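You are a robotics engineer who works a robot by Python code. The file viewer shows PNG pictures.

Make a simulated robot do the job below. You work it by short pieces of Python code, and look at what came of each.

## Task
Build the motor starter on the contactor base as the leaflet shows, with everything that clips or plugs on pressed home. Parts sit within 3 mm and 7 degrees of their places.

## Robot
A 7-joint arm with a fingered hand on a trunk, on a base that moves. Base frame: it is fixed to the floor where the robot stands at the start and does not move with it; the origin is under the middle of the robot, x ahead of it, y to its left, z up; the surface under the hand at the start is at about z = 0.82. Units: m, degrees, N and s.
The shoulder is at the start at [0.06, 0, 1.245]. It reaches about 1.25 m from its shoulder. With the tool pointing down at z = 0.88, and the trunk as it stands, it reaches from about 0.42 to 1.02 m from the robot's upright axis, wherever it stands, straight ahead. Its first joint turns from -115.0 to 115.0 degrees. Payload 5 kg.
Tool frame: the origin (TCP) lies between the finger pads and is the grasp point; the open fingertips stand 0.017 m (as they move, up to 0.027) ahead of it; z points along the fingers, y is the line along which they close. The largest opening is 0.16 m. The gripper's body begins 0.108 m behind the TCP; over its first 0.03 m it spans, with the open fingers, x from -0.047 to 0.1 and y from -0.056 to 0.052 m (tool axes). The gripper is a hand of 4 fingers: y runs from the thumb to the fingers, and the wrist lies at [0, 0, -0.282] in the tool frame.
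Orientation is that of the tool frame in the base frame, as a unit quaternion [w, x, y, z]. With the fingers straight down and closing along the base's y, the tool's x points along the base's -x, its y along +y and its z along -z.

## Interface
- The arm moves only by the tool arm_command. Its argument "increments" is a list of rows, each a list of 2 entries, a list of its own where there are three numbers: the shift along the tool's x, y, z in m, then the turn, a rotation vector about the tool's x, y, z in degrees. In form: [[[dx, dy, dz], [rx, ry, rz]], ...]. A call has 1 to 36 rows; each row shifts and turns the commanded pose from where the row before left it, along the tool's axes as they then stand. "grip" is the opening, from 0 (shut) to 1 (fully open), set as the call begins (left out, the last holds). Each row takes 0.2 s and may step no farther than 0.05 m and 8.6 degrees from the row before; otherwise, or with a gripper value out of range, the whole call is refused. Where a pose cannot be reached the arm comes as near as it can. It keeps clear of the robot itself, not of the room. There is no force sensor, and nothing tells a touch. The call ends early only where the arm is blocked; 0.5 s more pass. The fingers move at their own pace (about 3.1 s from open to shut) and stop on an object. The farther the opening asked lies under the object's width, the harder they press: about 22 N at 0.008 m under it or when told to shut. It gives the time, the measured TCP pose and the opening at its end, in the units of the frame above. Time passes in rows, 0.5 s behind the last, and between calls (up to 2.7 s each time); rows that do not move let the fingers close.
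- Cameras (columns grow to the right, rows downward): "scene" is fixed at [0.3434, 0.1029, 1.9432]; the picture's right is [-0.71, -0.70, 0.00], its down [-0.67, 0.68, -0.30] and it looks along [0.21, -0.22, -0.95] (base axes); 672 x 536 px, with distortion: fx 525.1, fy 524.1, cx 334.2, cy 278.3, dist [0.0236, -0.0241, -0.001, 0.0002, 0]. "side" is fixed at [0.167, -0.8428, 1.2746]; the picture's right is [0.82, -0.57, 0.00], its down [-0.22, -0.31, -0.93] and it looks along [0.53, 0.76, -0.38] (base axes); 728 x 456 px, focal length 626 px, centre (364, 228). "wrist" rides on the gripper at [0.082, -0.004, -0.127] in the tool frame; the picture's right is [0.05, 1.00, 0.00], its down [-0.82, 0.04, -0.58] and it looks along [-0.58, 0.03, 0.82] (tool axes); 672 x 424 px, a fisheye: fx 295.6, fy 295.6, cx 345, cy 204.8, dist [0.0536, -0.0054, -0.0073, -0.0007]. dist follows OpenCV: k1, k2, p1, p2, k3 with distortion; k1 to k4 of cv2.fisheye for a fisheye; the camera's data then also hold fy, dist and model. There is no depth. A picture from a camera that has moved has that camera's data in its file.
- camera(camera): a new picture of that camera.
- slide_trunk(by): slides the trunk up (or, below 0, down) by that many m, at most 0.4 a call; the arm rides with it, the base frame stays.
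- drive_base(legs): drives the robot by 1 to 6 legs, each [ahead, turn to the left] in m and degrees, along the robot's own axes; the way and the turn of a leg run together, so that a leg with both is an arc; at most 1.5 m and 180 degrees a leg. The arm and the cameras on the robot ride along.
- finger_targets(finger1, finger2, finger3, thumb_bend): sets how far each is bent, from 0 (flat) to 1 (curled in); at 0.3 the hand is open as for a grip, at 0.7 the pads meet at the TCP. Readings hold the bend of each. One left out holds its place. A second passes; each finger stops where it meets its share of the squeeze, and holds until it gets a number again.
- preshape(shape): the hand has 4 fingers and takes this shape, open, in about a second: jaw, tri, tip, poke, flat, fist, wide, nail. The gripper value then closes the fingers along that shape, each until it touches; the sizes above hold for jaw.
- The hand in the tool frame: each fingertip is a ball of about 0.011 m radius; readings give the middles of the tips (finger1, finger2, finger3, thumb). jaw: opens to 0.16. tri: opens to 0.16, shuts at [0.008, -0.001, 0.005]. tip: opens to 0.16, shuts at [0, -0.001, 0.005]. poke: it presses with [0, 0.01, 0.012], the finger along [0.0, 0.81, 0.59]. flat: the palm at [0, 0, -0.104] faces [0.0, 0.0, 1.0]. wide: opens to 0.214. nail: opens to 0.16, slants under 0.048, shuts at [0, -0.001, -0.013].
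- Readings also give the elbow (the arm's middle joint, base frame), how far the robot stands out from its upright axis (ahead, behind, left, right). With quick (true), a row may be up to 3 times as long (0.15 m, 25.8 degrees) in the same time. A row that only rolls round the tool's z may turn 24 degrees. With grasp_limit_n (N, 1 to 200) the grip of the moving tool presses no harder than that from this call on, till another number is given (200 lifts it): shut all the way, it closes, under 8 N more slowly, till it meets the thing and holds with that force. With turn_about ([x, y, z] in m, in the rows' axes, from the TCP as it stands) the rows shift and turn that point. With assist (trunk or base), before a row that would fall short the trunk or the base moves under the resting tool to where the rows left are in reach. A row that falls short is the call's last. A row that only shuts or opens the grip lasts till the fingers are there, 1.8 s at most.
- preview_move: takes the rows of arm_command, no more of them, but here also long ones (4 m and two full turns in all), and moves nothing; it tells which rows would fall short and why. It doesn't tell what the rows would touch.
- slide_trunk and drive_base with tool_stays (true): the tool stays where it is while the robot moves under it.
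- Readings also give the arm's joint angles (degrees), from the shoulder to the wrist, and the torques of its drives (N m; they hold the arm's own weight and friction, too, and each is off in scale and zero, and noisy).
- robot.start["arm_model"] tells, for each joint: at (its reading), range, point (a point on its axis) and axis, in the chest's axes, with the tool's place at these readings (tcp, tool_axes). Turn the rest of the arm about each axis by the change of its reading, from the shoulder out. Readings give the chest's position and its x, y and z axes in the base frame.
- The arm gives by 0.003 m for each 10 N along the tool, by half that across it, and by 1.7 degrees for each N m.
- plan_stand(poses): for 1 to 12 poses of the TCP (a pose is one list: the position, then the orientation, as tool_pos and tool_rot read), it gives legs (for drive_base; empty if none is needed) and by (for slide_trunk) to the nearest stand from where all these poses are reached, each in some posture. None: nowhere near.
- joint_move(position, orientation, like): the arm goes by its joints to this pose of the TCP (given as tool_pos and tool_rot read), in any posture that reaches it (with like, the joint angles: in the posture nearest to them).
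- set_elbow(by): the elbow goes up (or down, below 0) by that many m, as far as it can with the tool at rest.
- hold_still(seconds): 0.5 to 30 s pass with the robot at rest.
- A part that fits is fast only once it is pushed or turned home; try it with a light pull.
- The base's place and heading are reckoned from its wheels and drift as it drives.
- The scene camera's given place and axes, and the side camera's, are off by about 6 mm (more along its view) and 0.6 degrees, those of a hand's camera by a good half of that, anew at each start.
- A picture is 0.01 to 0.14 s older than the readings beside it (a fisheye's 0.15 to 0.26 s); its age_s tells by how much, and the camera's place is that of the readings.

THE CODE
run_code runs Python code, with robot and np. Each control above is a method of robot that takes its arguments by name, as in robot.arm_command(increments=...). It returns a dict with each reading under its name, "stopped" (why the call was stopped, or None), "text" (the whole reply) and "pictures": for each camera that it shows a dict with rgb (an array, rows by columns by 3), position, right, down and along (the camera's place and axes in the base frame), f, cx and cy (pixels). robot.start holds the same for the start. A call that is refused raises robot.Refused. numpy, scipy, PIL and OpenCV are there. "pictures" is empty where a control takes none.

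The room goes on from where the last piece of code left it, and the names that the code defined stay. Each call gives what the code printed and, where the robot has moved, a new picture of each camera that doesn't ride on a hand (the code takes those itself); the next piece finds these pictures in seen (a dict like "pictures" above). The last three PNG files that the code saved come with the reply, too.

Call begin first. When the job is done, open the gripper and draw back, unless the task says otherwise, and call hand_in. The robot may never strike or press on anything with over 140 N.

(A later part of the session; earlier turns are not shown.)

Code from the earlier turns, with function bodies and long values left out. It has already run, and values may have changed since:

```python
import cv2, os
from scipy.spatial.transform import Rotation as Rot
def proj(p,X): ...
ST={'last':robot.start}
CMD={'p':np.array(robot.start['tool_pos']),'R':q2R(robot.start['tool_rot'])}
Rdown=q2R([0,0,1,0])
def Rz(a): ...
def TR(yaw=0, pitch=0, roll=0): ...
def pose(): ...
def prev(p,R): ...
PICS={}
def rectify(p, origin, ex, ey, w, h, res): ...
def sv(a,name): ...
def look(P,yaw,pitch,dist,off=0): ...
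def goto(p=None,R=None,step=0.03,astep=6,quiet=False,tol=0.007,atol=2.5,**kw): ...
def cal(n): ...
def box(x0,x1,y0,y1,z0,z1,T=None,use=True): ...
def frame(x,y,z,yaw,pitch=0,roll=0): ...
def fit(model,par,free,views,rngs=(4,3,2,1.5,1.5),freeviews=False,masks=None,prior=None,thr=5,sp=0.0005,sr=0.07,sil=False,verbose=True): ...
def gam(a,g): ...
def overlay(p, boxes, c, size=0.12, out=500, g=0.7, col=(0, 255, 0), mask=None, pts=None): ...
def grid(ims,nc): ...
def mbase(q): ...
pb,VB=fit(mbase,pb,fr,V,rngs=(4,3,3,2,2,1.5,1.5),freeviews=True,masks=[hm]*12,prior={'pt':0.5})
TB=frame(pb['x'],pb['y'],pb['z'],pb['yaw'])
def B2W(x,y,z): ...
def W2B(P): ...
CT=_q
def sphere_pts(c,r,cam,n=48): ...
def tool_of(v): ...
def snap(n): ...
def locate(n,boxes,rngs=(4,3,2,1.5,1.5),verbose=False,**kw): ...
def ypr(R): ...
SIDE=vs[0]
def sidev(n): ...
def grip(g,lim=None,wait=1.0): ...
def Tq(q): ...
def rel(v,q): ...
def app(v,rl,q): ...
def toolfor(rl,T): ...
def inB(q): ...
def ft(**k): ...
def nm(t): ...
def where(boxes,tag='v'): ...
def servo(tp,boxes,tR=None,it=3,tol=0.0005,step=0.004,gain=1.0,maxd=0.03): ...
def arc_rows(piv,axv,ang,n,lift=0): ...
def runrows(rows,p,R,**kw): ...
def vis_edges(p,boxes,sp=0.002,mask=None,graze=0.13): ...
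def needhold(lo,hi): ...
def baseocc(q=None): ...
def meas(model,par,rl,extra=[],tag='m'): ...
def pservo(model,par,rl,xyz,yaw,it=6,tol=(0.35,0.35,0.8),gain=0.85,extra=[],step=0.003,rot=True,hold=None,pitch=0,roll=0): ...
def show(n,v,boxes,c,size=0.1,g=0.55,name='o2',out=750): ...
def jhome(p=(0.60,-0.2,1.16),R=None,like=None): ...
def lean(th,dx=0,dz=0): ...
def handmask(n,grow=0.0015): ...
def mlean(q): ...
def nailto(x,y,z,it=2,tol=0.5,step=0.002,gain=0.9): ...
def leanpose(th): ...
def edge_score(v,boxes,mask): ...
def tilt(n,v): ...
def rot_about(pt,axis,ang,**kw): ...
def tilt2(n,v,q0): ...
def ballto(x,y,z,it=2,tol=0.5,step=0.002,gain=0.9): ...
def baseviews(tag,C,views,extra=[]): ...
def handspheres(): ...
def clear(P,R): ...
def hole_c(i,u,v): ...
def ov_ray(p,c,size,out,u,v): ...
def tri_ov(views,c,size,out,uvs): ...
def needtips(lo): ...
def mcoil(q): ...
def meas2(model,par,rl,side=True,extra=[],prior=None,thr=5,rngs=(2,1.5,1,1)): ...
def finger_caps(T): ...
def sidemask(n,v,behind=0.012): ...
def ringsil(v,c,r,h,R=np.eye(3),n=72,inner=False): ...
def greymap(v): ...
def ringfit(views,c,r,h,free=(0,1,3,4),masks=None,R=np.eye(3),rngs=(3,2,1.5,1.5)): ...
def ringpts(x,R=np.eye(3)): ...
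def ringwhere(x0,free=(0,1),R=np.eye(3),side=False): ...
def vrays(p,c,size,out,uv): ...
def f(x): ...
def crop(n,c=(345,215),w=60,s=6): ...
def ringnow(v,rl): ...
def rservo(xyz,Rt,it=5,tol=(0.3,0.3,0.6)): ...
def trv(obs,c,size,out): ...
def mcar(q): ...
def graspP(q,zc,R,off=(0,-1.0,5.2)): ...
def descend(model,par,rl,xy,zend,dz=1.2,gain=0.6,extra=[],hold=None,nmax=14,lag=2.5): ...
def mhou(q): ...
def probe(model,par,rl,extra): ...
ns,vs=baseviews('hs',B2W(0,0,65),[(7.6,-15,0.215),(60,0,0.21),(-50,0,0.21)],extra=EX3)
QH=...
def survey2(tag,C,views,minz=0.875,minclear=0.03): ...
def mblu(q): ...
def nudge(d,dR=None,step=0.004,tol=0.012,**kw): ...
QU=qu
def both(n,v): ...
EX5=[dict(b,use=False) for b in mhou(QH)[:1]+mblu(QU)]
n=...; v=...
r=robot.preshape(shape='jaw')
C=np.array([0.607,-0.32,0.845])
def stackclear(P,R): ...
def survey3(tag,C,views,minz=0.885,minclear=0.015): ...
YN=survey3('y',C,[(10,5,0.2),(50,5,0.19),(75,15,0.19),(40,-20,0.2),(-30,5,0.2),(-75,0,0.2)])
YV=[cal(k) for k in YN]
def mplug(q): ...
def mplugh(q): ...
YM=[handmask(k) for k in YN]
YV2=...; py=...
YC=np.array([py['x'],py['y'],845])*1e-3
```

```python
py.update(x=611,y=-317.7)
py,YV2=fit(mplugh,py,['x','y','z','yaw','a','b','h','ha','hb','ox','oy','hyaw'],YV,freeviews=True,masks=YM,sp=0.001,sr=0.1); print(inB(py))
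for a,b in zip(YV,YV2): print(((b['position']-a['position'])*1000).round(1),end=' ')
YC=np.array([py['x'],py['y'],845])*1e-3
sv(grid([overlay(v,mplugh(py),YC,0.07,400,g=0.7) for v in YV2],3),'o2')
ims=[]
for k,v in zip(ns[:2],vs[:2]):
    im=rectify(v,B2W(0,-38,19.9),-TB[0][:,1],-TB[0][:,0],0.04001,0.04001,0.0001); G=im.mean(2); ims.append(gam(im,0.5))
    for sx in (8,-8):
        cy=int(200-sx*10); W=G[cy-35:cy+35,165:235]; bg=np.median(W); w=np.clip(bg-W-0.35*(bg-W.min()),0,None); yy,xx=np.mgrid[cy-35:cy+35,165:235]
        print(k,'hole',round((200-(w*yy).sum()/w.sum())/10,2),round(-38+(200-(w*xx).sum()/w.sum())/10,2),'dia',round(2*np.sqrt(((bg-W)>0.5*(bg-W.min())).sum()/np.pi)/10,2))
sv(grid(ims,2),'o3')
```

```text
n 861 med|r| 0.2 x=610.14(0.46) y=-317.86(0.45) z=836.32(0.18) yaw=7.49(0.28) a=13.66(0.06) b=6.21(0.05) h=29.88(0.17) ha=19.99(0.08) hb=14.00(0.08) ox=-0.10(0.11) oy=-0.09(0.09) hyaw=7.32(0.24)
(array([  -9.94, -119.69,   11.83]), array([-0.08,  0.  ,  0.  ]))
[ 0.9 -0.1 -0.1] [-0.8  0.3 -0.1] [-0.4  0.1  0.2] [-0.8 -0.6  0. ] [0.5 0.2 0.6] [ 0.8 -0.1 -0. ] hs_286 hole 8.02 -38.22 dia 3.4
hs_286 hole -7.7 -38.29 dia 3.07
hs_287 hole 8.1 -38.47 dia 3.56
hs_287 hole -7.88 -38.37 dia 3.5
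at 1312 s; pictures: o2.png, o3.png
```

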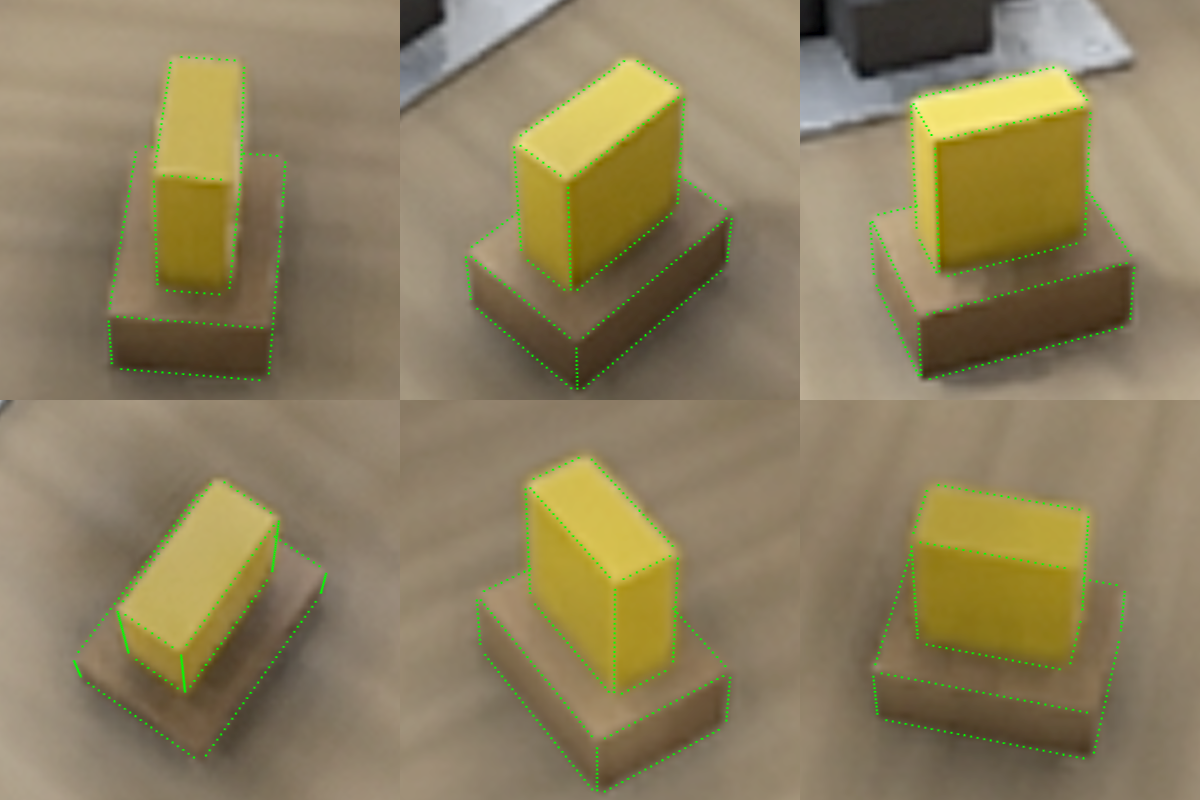

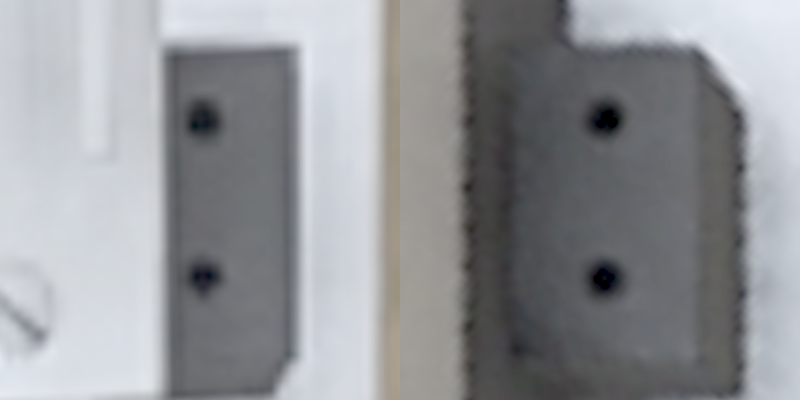

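```python
goto([0.60,-0.31,1.03],TR(-75,0),quiet=True)
r=robot.preshape(shape='tip'); ST['last']=r; grip(0.27,wait=0.5)
for yw in (-130,-185,-230):
    goto(None,TR(yw,0),astep=8,quiet=True); print(ST['last']['joint angles'])
Ry_=TR(97.57,16,2.5)
prev([0.61,-0.32,0.96],Ry_)
```

```text
grip 0.27 w 0.0434 tips [[0.0008, 0.0311, 0.0061], [-0.0001, -0.0354, 0.0037]]
[49.4, 24.2, 24.8, 105.2, -12.3, 53.3, 21.2]
[40.4, 22.7, 13.3, 105.6, -6.5, 52.1, 71.3]
[33.3, 22.3, 4.3, 105.5, -2.1, 52.0, 112.2]
every row is in reach
fingertips at the last pose, as now bent (base frame): [[0.49, -0.368, 0.971], [0.577, -0.321, 0.955], [0.485, -0.311, 0.986], [0.643, -0.312, 0.954]]
at 1323 s; pictures: scene, side
```

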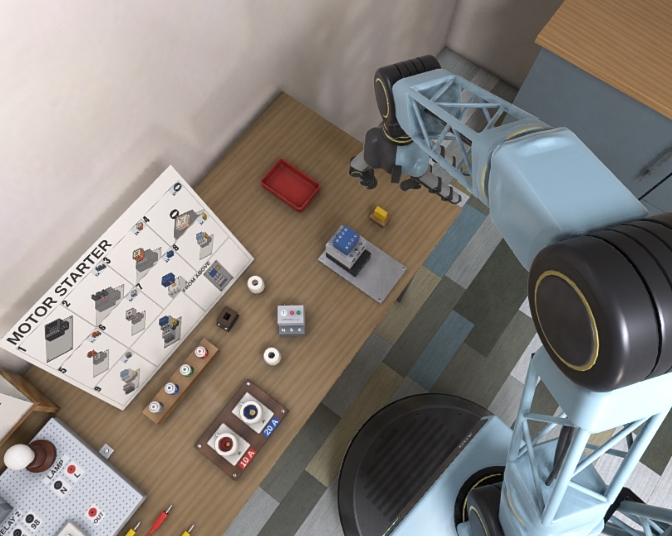

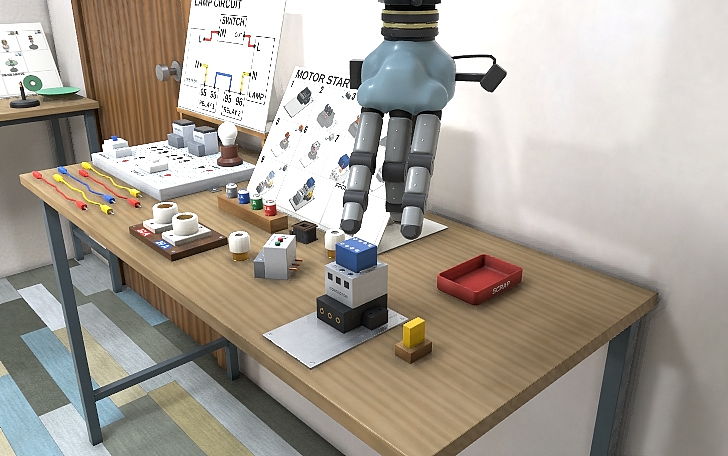

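```python
Ry_=TR(py['yaw']+90,16,2.6)
goto([0.61,-0.325,0.97],Ry_,quiet=True); print(ST['last']['joint angles'])
prev(B2W(0,-43,47),Ry_)
Tp=Tq(py); bp=Tp[1]+Tp[0]@np.array([0,-3.8,21.5])*1e-3; tp=bp-Ry_@np.array([0,-1.3,5.2])*1e-3; print(tp,stackclear(tp,Ry_))
goto(tp+[0,0,0.045],Ry_)
n,v,P,R=servo(tp+[0,0,0.03],mplugh(py),Ry_,it=2,tol=0.0007)
tips=np.array(ST['last']['fingertips']); print(((tips@R.T+P-Tp[1])@Tp[0]*1000).round(1),ST['last']['joint angles'])
show(n,v,mplugh(py),YC+[0,0,0.01],0.11,g=0.8)
```

```text
[36.0, 34.1, 1.3, 95.7, 10.6, 63.4, 131.9]
every row is in reach
fingertips at the last pose, as now bent (base frame): [[0.491, -0.289, 0.882], [0.578, -0.242, 0.866], [0.485, -0.231, 0.897], [0.644, -0.233, 0.865]]
[ 0.6098 -0.3232  0.8629] 0.078
 t 1325.5 pos [ 0.6094 -0.3216  0.9061] err mm [-0.4  1.6 -1.8] rot err [ 0.23 -0.24 -0.28] w 0.0435 stop None
 at [ 0.6107 -0.3214  0.9065] ypr [97.25 16.15  2.35] d [ -0.95  -1.79 -13.63] vs reading [ 0.6 -0.2 -0.3]
 at [ 0.6092 -0.3222  0.8933] ypr [97.53 15.87  2.95] d [ 0.58 -1.04 -0.39] vs reading [ 0.3  0.1 -0.1]
 at [ 0.6092 -0.3239  0.8933] ypr [97.61 15.86  2.9 ] d [ 0.55  0.68 -0.42] vs reading [ 0.1 -0.7 -0.6]
[[-125.   -40.3   69. ]
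 [ -33.1   -5.4   52.4]
 [-123.8   17.1   84.3]
 [  33.5   -4.2   51.7]] [35.9, 39.6, 1.5, 97.3, 10.5, 56.5, 130.5]
at 1329 s; pictures: scene, side, o2.png
```

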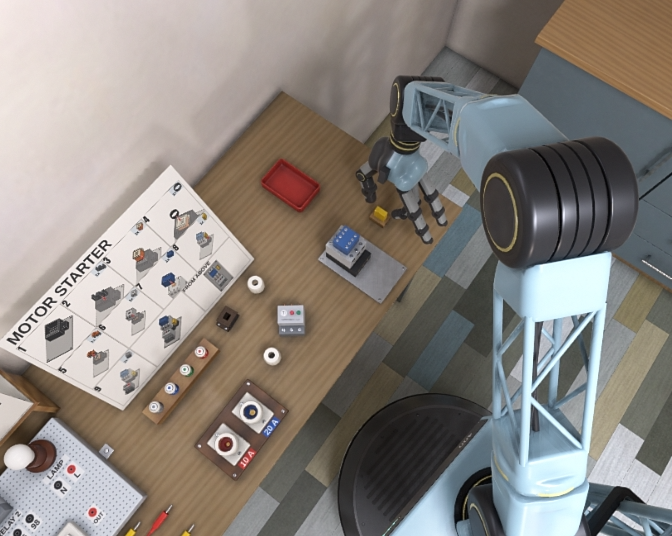

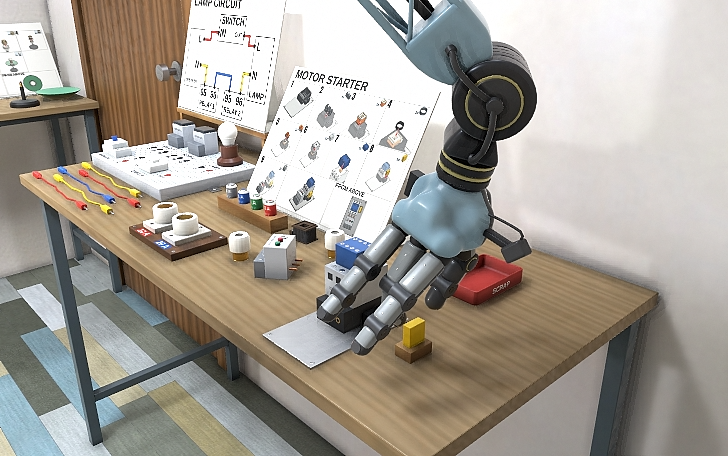

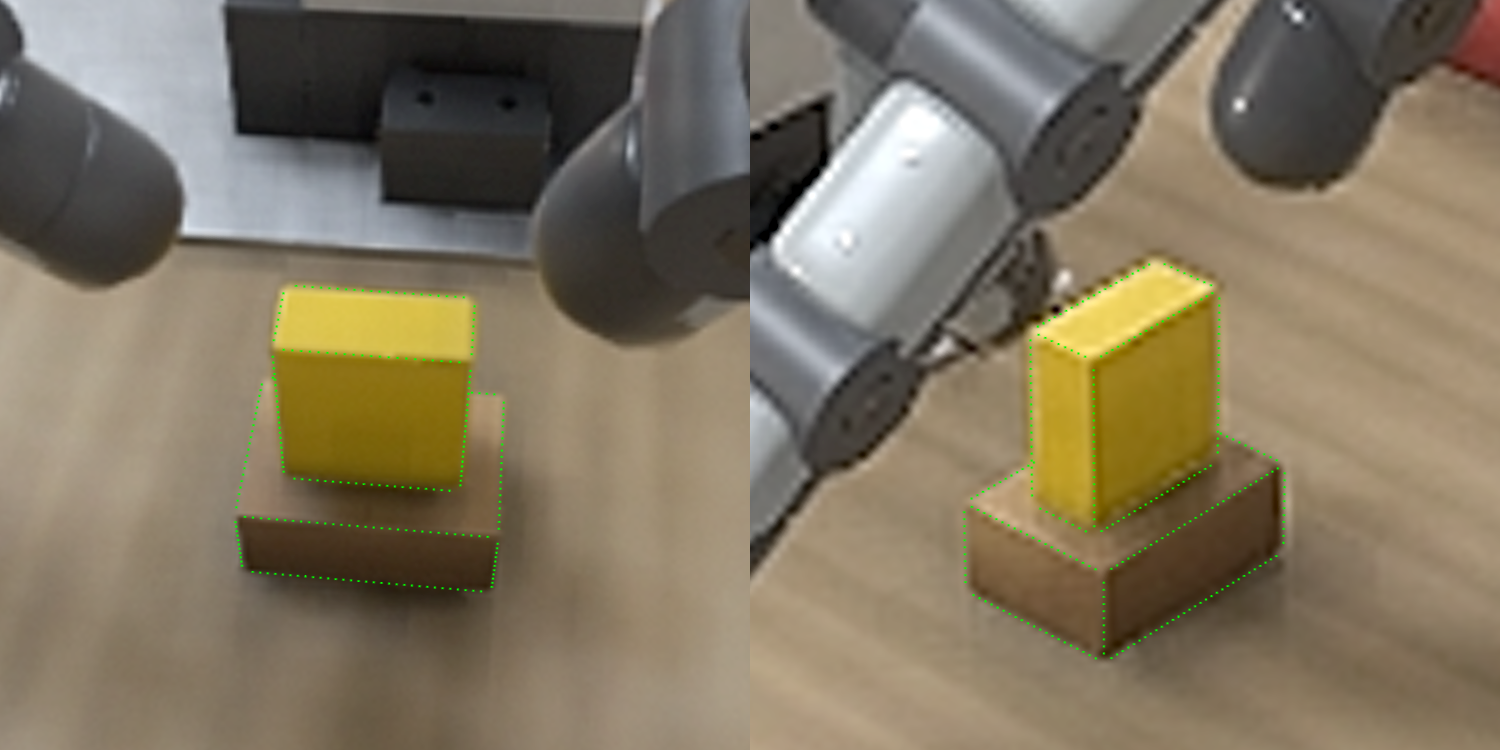

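```python
bp=Tp[1]+Tp[0]@np.array([0,-3.6,21.5])*1e-3; tp=bp-Ry_@np.array([0,-1.3,5.2])*1e-3
nudge([0,0.0005,-0.024],step=0.005,quiet=True)
n,v,P,R=servo(tp,mplugh(py),None,it=6,tol=0.0004,gain=0.8)
tips=np.array(ST['last']['fingertips']); print(((tips@R.T+P-Tp[1])@Tp[0]*1000).round(1))
nom=np.array([[0,0.0315,0.006],[0,-0.0345,0.004]]); print(((nom@R.T+P-Tp[1])@Tp[0]*1000).round(1))
balls=np.vstack([sphere_pts(P+R@t,r_,v['position'],30) for t,r_ in zip(nom,(0.0105,0.0125))])
sv(grid([overlay(v,mplugh(py),YC+[0,0,0.01],0.09,750,g=0.7,pts=balls),overlay(sidev(n),mplugh(py),YC+[0,0,0.01],0.09,750,g=0.7,pts=np.vstack([sphere_pts(P+R@t,r_,SIDE['position'],30) for t,r_ in zip(nom,(0.0105,0.0125))]))],2),'o2')
```

```text
at [ 0.6081 -0.3227  0.8685] ypr [97.6  15.82  2.89] d [ 1.64 -0.35 -5.59] vs reading [ 0.2 -0.  -0.3]
 at [ 0.6102 -0.3234  0.8645] ypr [97.57 15.82  2.95] d [-0.41  0.37 -1.66] vs reading [-0.1  0.3  0.4]
 at [ 0.6093 -0.3223  0.863 ] ypr [97.55 15.79  2.92] d [ 0.47 -0.67 -0.11] vs reading [ 0.4 -0.   0.1]
 at [ 0.6101 -0.3231  0.8629] ypr [97.57 15.81  2.89] d [-0.37  0.14 -0.08] vs reading [0.3 0.2 0.3]
[[-124.1  -39.6   38.7]
 [ -32.1   -4.8   22.1]
 [-122.8   17.9   53.9]
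 [  34.5   -3.6   21.4]]
[[-32.5  -4.1  22.4]
 [ 33.5  -3.6  21.1]]
at 1334 s; pictures: scene, side, o2.png
```

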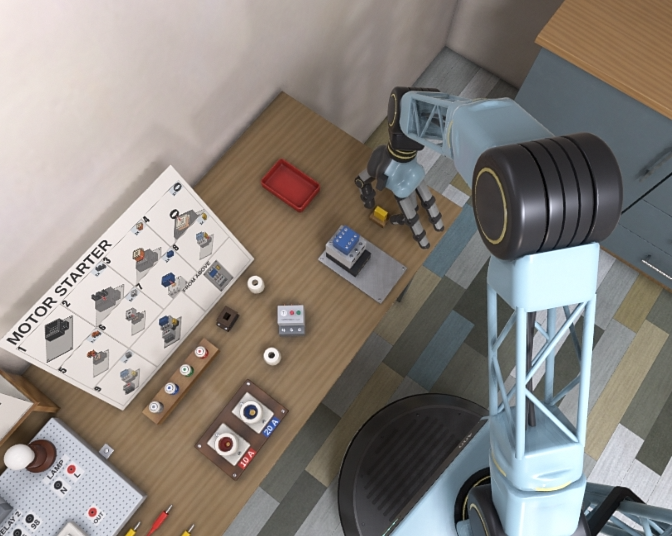

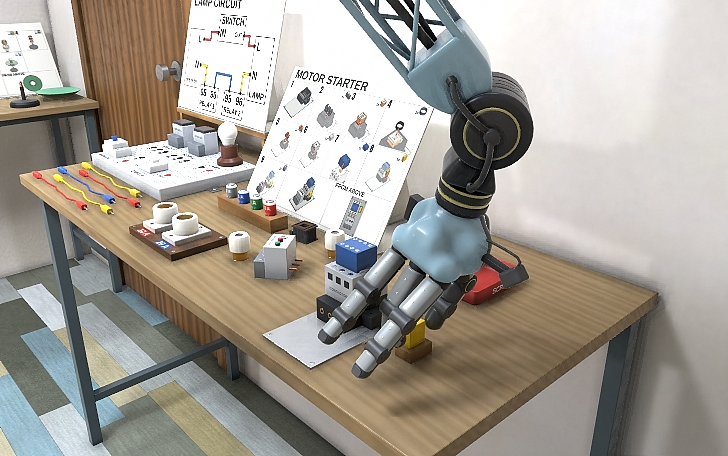

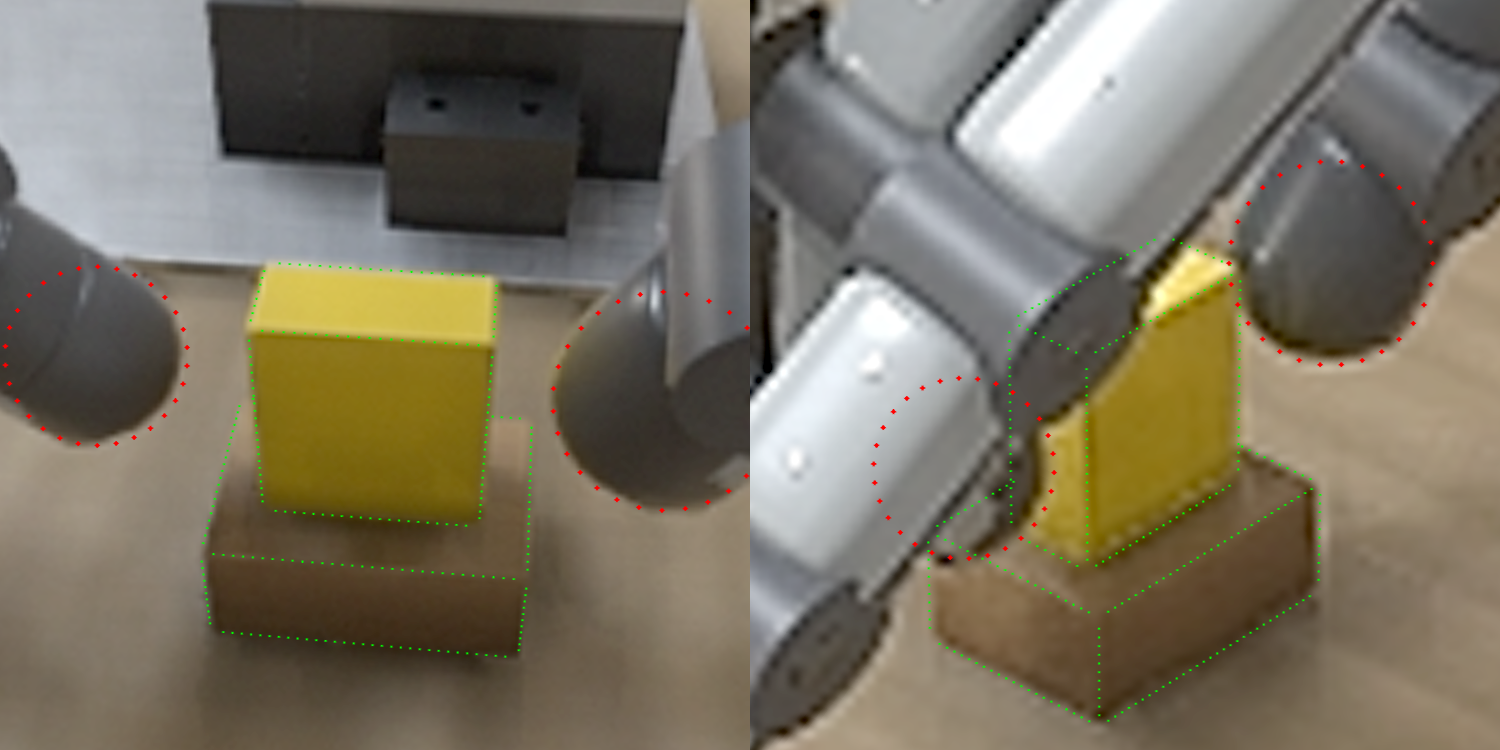

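```python
dR=Rz(-1.1); th=P+R@np.array([0,-0.0345,0.004]); nudge((th+dR@(P-th))-P,dR,quiet=True)
n,v,P,R=where(mplugh(py)); print(((nom@R.T+P-Tp[1])@Tp[0]*1000).round(1))
b=((nom@R.T+P-Tp[1])@Tp[0]*1000); assert -4.3<b[1,1]<-3.0 and -4.2<b[0,1]<-2
r=grip(0.135,wait=8); print(r['fingertips'])
HOLD=[mplugh(py)[1]]
n,v,P,R=where(HOLD+mbase(pb)+[dict(b,use=False) for b in mplug(py)+mhou(QH)[:1]+mblu(QU)])
qy,_=fit(mplug,py,['x','y','z','yaw','pitch','roll'],[v],rngs=(2,1.5,1,1),masks=[handmask(n)],prior=dict(pitch=2,roll=2,yaw=2,z=0.5)); print(inB(qy),inB(py))
RY=rel(v,qy); print(RY[1]*1000,((np.array(r['fingertips'])[[1,3]]@R.T+P-Tq(qy)[1])@Tq(qy)[0]*1000).round(1))
show(n,v,mplug(qy)+HOLD,YC+[0,0,0.005],0.09,g=0.7)
```

```text
[[-32.2  -3.8  22.1]
 [ 33.8  -4.4  20.8]]
Traceback (most recent call last):
  File "code147", line 3, in <module>
    b=((nom@R.T+P-Tp[1])@Tp[0]*1000); assert -4.3<b[1,1]<-3.0 and -4.2<b[0,1]<-2
                                             ^^^^^^^^^^^^^^^^^^^^^^^^^^^^^^^^^^^
AssertionError
at 1335 s; pictures: scene, side
```

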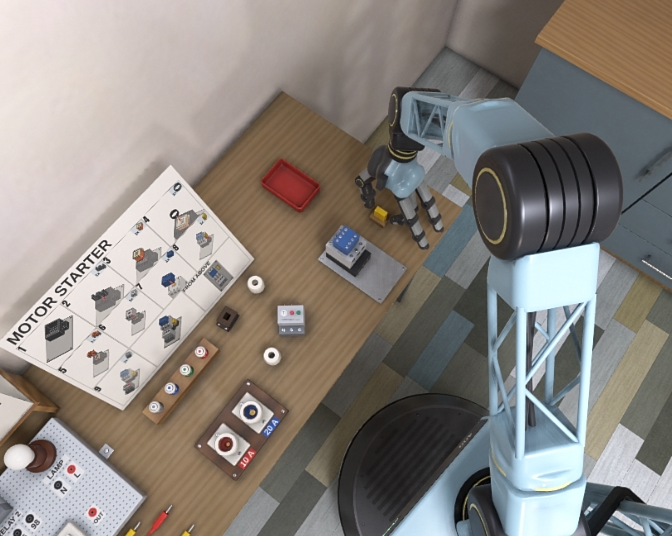

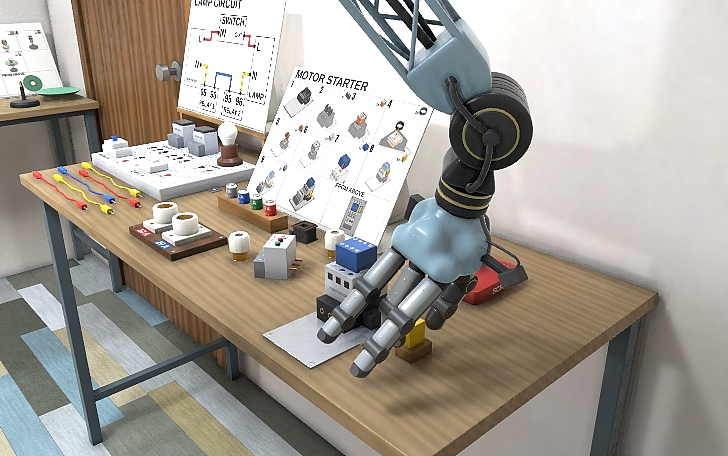

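```python
for i in range(6):
    nudge(Tp[0]@np.array([0,np.clip(-3.6-b[1,1],-0.5,0.5),0])*1e-3,quiet=True)
    n,v,P,R=where(mplugh(py)); b=((nom@R.T+P-Tp[1])@Tp[0]*1000); print(b.round(1).tolist())
    if -3.95<b[1,1]<-3.2: break
assert -4.0<b[1,1]<-3.1 and abs(b[:,0].sum()-1)<2.5
r=grip(0.135,wait=8); print(r['fingertips'])
HOLD=[mplugh(py)[1]]
n,v,P,R=where(HOLD+mbase(pb)+[dict(b,use=False) for b in mplug(py)+mhou(QH)[:1]+mblu(QU)])
qy,_=fit(mplug,py,['x','y','z','yaw','pitch','roll'],[v],rngs=(2,1.5,1,1),masks=[handmask(n)],prior=dict(pitch=2,roll=2,yaw=2,z=0.5)); print(inB(qy),inB(py))
RY=rel(v,qy); print(RY[1]*1000,((np.array(r['fingertips'])[[1,3]]@R.T+P-Tq(qy)[1])@Tq(qy)[0]*1000).round(1))
show(n,v,mplug(qy)+HOLD,YC+[0,0,0.005],0.09,g=0.7)
```

```text
[[-32.7, -3.1, 22.2], [33.3, -3.7, 20.9]]
grip 0.135 w 0.0252 tips [[-0.0002, 0.0214, 0.0065], [-0.0002, -0.0252, 0.0039]]
[[0.0301, 0.0941, 0.0054], [-0.0002, 0.0214, 0.0065], [-0.0305, 0.0942, 0.0048], [-0.0002, -0.0252, 0.0039]]
n 49 med|r| 0.12 x=608.97(0.31) y=-317.72(0.39) z=835.99(0.38) yaw=8.34(1.24) pitch=0.20(0.83) roll=0.17(0.48)
(array([ -11.07, -119.39,   11.5 ]), array([0.78, 0.2 , 0.17])) (array([  -9.94, -119.69,   11.83]), array([-0.08,  0.  ,  0.  ]))
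[ 2.3721 -1.4047 26.9078] [[-21.9  -2.8  21.4]
 [ 24.8  -4.2  21.7]]
at 1346 s; pictures: scene, side, o2.png
```

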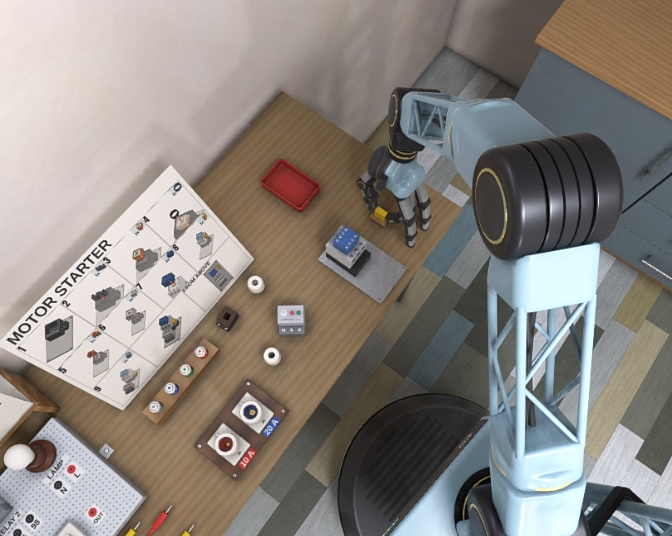

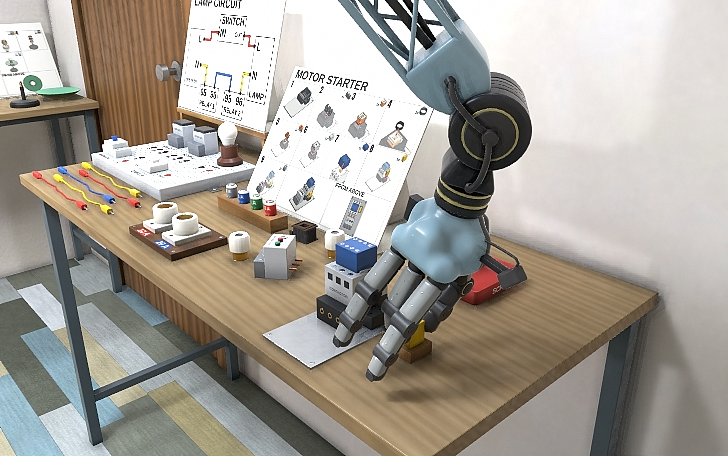

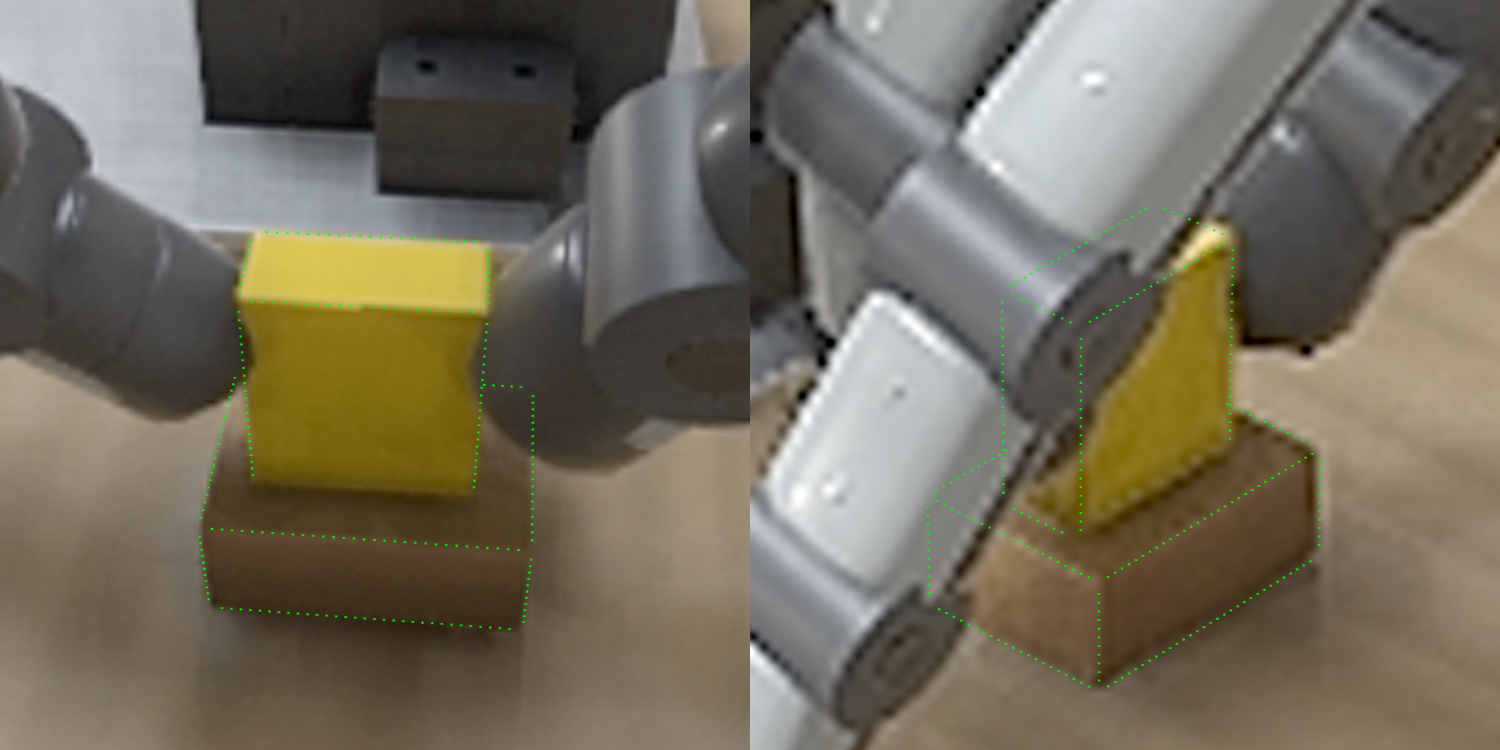

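```python
def plugmask(n):
    m=np.zeros((424,672),np.uint8)
    for t,s in ((PICS[n]['tips'][1],-1),(PICS[n]['tips'][3],1)):
        c=np.array([0,t[1]+s*(0.009 if s<0 else 0.011),0.005])
        cv2.fillConvexPoly(m,proj(CT,sphere_pts(c,0.005,CT['position'],20)).round().astype(np.int32),1)
    return m
def plugfit(n,v,rl,prior=None,model=None,par=None,free=['x','y','z','yaw','pitch','roll']):
    q,_=fit(model or mplug,app(v,rl,par or py),free,[v],rngs=(2,1.5,1,1),masks=[plugmask(n)],prior=prior or dict(pitch=2,roll=2,yaw=2,z=1,y=1),verbose=False)
    r2=rel(v,q); print('  plug',*inB(q),'in tool',(r2[1]*1000).round(2),Rot.from_matrix(Rdown@r2[0]).as_euler('YXZ',degrees=True).round(2),'w',ST['last']['gripper_width']); return q,r2
qy,RY=plugfit(n,v,RY)
BASEM=lambda: mbase(pb)+mhou(QH)[:1]+[dict(b,use=False) for b in mblu(QU)]
ims=[]
for dz in (0.003,0.005,0.006,0.006):
    nudge([0,0,dz],step=0.002,quiet=True); needhold(0.022,0.028)
    n=nm('y'); v=snap(n); v=locate(n,HOLD+BASEM()+[dict(b,use=False) for b in mplug(app(v,RY,py))]); qy,RY=plugfit(n,v,RY); print((CMD['p']-pose()[0])*1000)
    ims.append(overlay(v,mplug(qy)+HOLD,YC+[0,0,0.008],0.08,600,g=0.7))
sv(grid(ims,2),'o2')
```

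```text
plug [ -11.12 -119.26   11.36] [0.89 0.2  0.1 ] in tool [ 2.29 -1.37 27.08] [ 15.89  -2.66 -89.03] w 0.0252
  plug [ -10.16 -120.1    14.4 ] [1.11 1.8  1.22] in tool [ 2.12 -1.45 26.92] [ 14.71  -1.07 -88.77] w 0.0251
[-0.5235 -0.7132  1.0572]
  plug [ -10.6  -120.28   20.03] [1.37 1.56 1.29] in tool [ 2.41 -1.58 26.52] [ 14.66  -1.28 -88.46] w 0.0251
[-0.2235 -0.9132  0.1572]
  plug [ -10.72 -120.17   27.  ] [0.36 1.63 1.21] in tool [ 2.62 -1.52 26.07] [ 14.67  -1.2  -89.5 ] w 0.0256
[ 0.2765 -1.8132  1.3572]
  plug [ -10.75 -119.89   32.32] [-0.38  1.48  1.32] in tool [ 2.68 -1.62 25.86] [ 14.59  -1.42 -90.22] w 0.0256
[ 1.1765 -2.8132  1.8572]
at 1351 s; pictures: scene, side, o2.png
```

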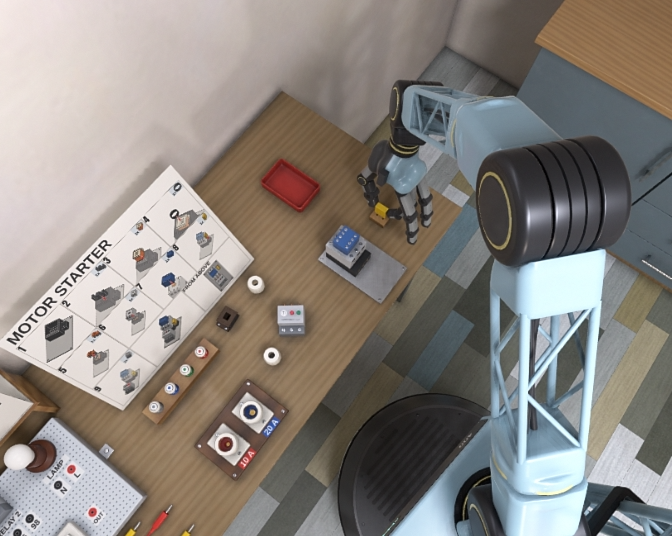

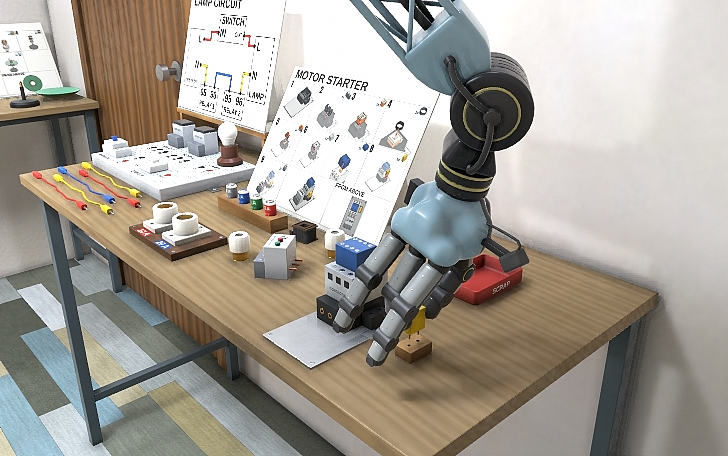

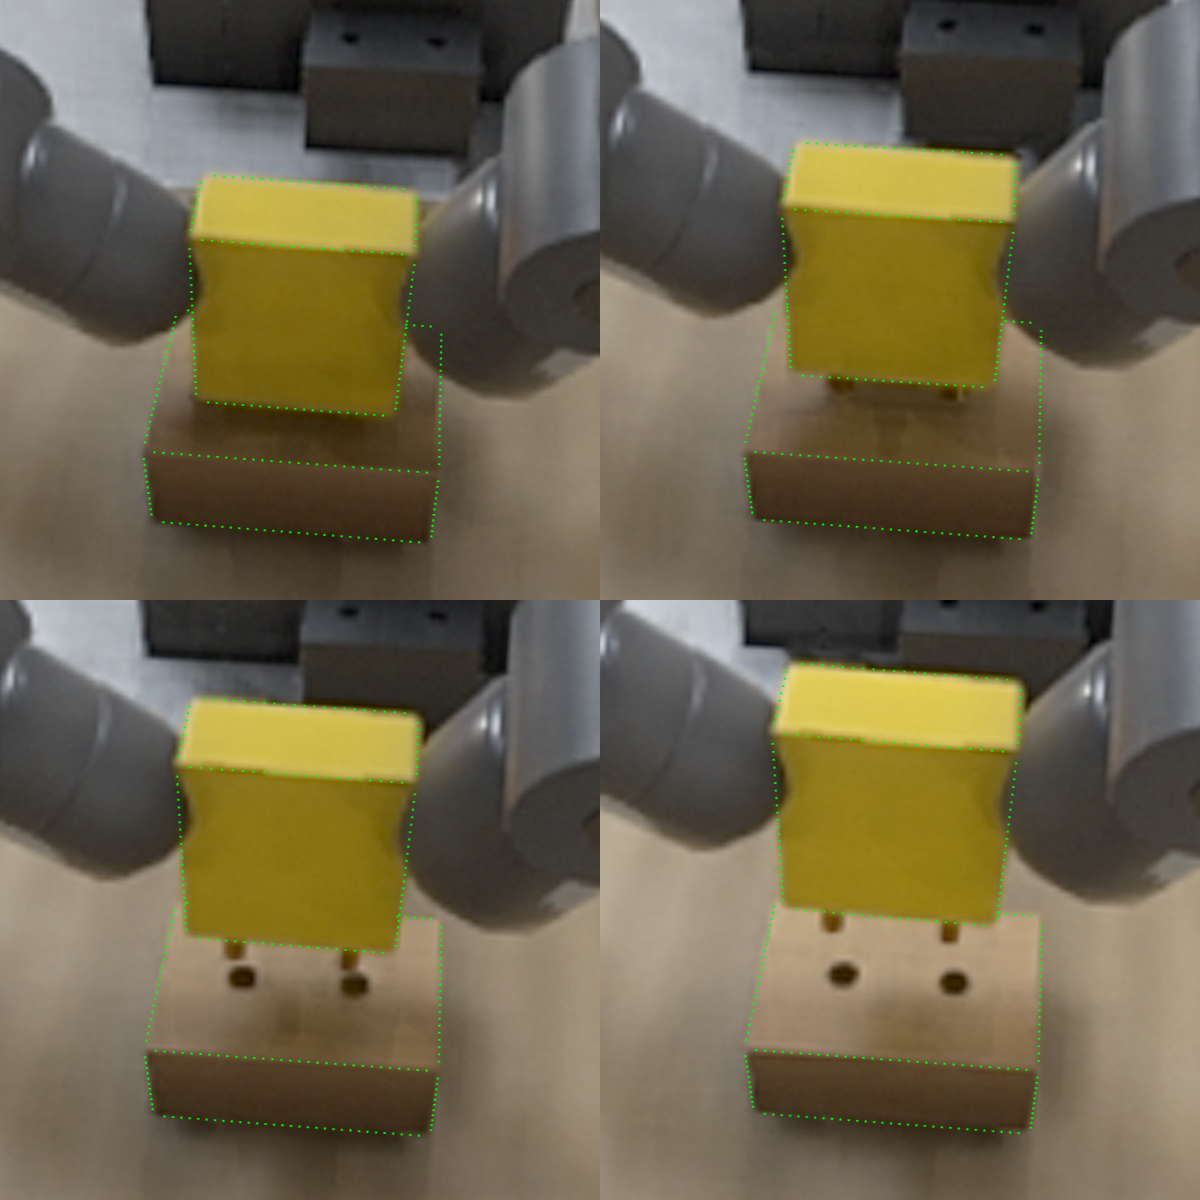

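```python
ST['last']=robot.hold_still(seconds=3)
n=nm('y'); v=snap(n); v=locate(n,HOLD+BASEM()+[dict(b,use=False) for b in mplug(app(v,RY,py))]); qy,RY=plugfit(n,v,RY)
def pins(q,L=9):
    T=Tq(q); return np.array([T[1]+T[0]@np.array([sx,0,z])*1e-3 for sx in(-8,8) for z in(0,-L)])
c=Tq(qy)[1]
sv(grid([overlay(v,mplug(qy)+HOLD,c,0.06,750,g=0.7,pts=pins(qy)),overlay(sidev(n),mplug(qy)+HOLD,c,0.06,750,g=0.7,pts=pins(qy))],2),'o2')
```

```text
plug [ -11.   -119.8    32.19] [0.5  1.03 1.52] in tool [ 2.71 -1.41 25.99] [ 14.42  -1.84 -89.33] w 0.0248
at 1355 s; pictures: scene, side, o2.png
```

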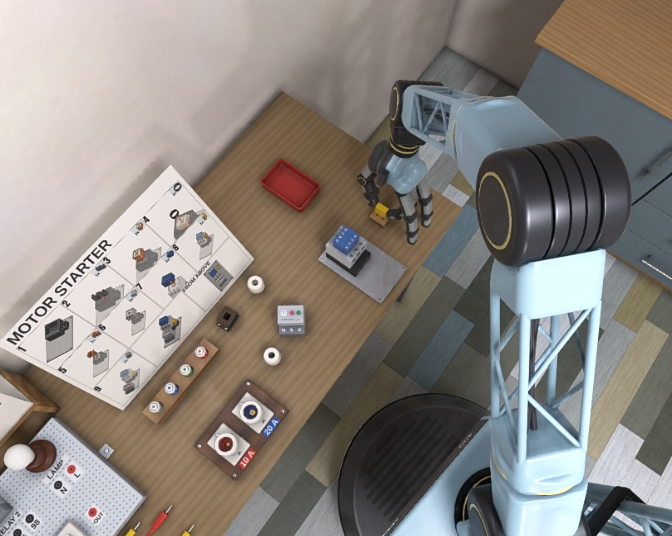

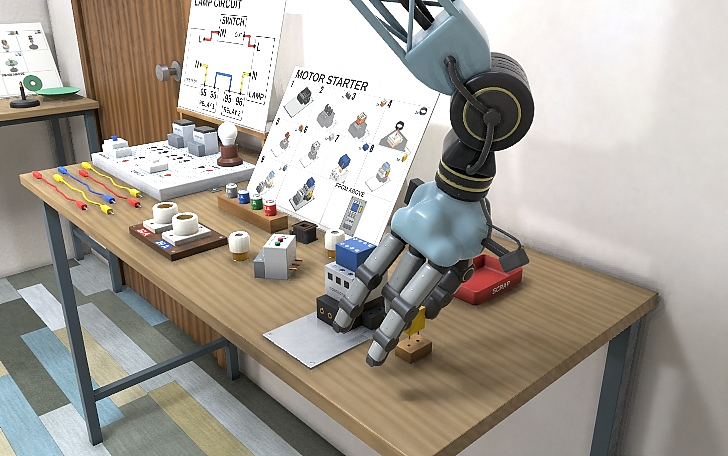

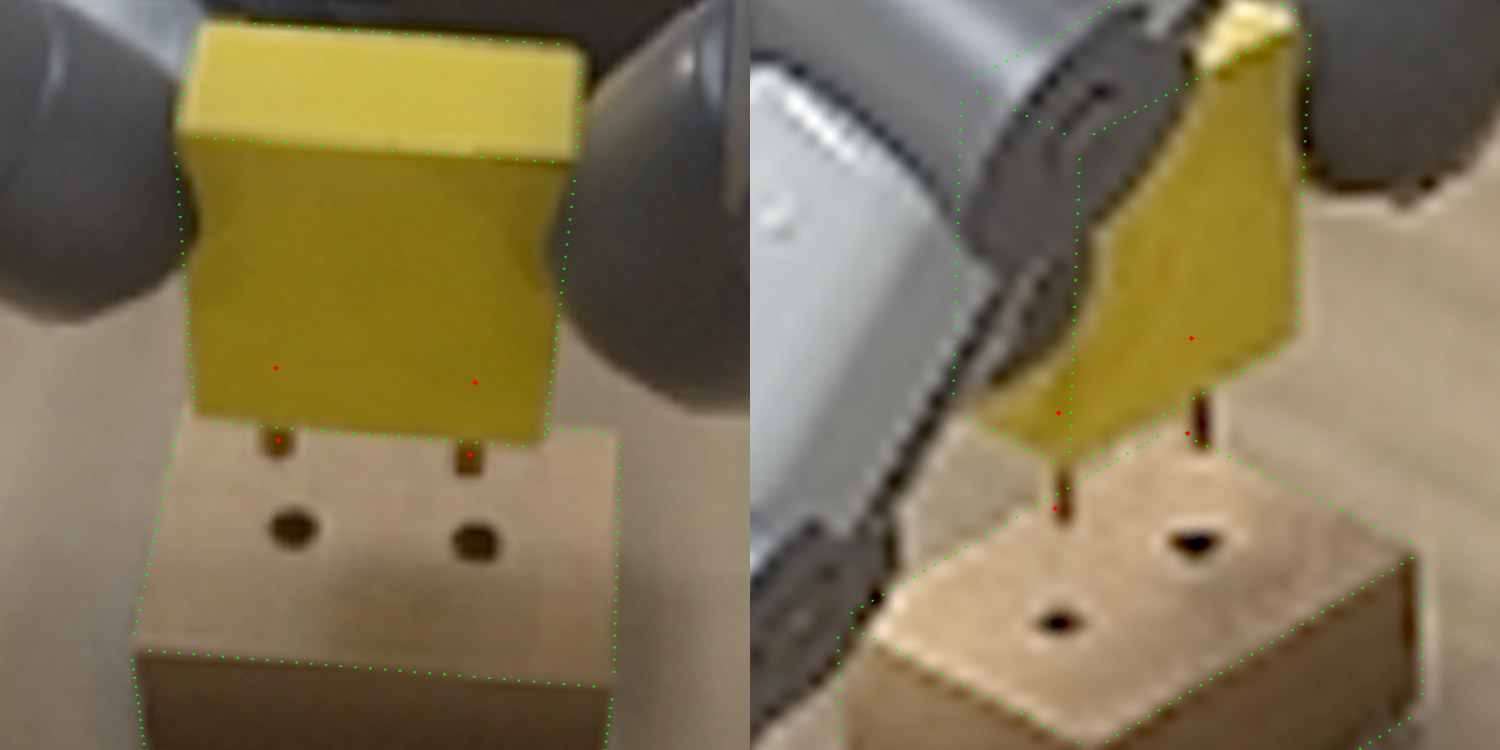

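```python
sd=sidev(n)
Hh=[trv([(v,a),(sd,b)],c,0.06,750) for a,b in (((293,528),(308,622)),((476,543),(445,542)))]
Pt=[trv([(v,a),(sd,b)],c,0.06,750) for a,b in (((277,452),(315,520)),((469,468),(451,446)))]
def onplane(p,uv,zB): 
    d=vrays(p,c,0.06,750,[uv])[0]; return p['position']+d*(B2W(0,0,zB)[2]-p['position'][2])/d[2]
print('holes tri',[W2B(x).round(2) for x in Hh]); Hw=[onplane(v,a,11.83) for a in((293,528),(476,543))]; print('holes wrist',[W2B(x).round(2) for x in Hw],'side',[W2B(onplane(sd,a,11.83)).round(2) for a in((308,622),(445,542))])
print('pins tri',[W2B(x).round(2) for x in Pt])
sd2=dict(sd); sd2['position']=sd['position']+(np.mean(Hw,0)-np.mean([onplane(sd,a,11.83) for a in((308,622),(445,542))],0))
def trv2(obs):
    A=np.zeros((3,3));b=np.zeros(3)
    for p,p2,uv in obs:
        d=vrays(p,c,0.06,750,[uv])[0]; M=np.eye(3)-np.outer(d,d); A+=M; b+=M@p2['position']
    return np.linalg.solve(A,b)
Pt=[trv2([(v,v,a),(sd,sd2,b)]) for a,b in (((277,452),(315,520)),((469,468),(451,446)))]
print('pins corr',[W2B(x).round(2) for x in Pt]); P,R=tool_of(v); print('in tool',[((x-P)@R*1000).round(2) for x in Pt]); print('model tips',[W2B(x).round(2) for x in pins(qy,10.3)[[1,3]]],[((x-P)@R*1000).round(2) for x in pins(qy,10.3)[[1,3]]])
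RY0=(RY[0],np.array([2.2,-1.45,26.9])*1e-3); print('RY0 tips',[W2B(x).round(2) for x in pins(app(v,RY0,py),10)[[1,3]]])
```

```text
holes tri [array([ -18.25, -119.26,   11.76]), array([  -2.24, -119.75,   12.11])]
holes wrist [array([ -18.2 , -119.58,   11.83]), array([  -2.21, -119.76,   11.83])] side [array([ -18.22, -119.05,   11.83]), array([  -1.8 , -119.18,   11.83])]
pins tri [array([ -19.11, -120.57,   22.71]), array([  -3.08, -120.75,   22.47])]
pins corr [array([ -19.08, -120.76,   22.63]), array([  -3.06, -120.94,   22.4 ])]
in tool [array([ 6.39,  6.18, 35.3 ]), array([ 6.38, -9.83, 34.7 ])]
model tips [array([ -19.18, -119.6 ,   22.04]), array([  -3.19, -119.46,   21.75])] [array([ 5.43,  6.26, 36.18]), array([ 5.12, -9.73, 35.73])]
RY0 tips [array([ -19.17, -118.86,   21.6 ]), array([  -3.17, -118.72,   21.32])]
at 1355 s; pictures: none, as the robot has not moved
```

```python
RY=(RY[0],np.array([2.7,-1.45,26.0])*1e-3)
EX6=mhou(QH)[:1]+[dict(b,use=False) for b in mblu(QU)]
def ymeas():
    n=nm('y'); v=snap(n); v=locate(n,mbase(pb)+EX6+[dict(b,use=False) for b in mplug(app(v,RY,py))]); q=app(v,RY,py); needhold(0.022,0.028)
    P,R=tool_of(v); th=W2B(P+R@np.array([0,-0.0252,0.004]))
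    print(' plug',*inB(q),'tips mid',W2B(pins(q,10.3)[[1,3]].mean(0)).round(2),'thumb y',th[1].round(1),'cmd-meas',((CMD['p']-pose()[0])@TB[0]*1000).round(1),'t2',ST['last']['joint torques'][1]); return n,v,q
P,R=tool_of(v); tp,Rt=toolfor(RY,(TB[0],B2W(0,-75,38))); dR=Rt@R.T; nudge([0,0,0.005],quiet=True); nudge(tp-P-[0,0,0.005],dR,step=0.005,quiet=True)
n,v,q=ymeas()
nudge(B2W(0.1,-44,35)-Tq(q)[1],step=0.004,quiet=True)
n,v,q=ymeas(); q_,r_=plugfit(n,v,RY)
c=B2W(0,-38,32)
sv(grid([overlay(v,mplug(q)+mbase(pb)+EX6,c,0.075,750,g=0.55,pts=pins(q,10.3)),overlay(sidev(n),mplug(q)+mbase(pb),c,0.09,750,g=0.7,pts=pins(q,10.3))],2),'o2'); print(ST['last']['joint angles'])
```

```text
plug [  0.79 -73.1   38.38] [-0.09 -0.21 -0.11] tips mid [  0.83 -73.12  28.08] thumb y -76.2 cmd-meas [ 0.4 -3.4  0.5] t2 -50.71
 plug [  0.81 -46.63  35.34] [-0.11 -0.2  -0.2 ] tips mid [  0.84 -46.66  25.04] thumb y -49.7 cmd-meas [-0.7 -0.   1. ] t2 -49.55
  plug [  0.74 -46.7   35.13] [-0.56 -0.73 -1.38] in tool [ 2.83 -1.4  26.18] [ 15.6   -2.37 -89.83] w 0.0253
[30.8, 35.9, 2.0, 105.6, 12.5, 49.0, 135.3]
at 1361 s; pictures: scene, side, o2.png
```

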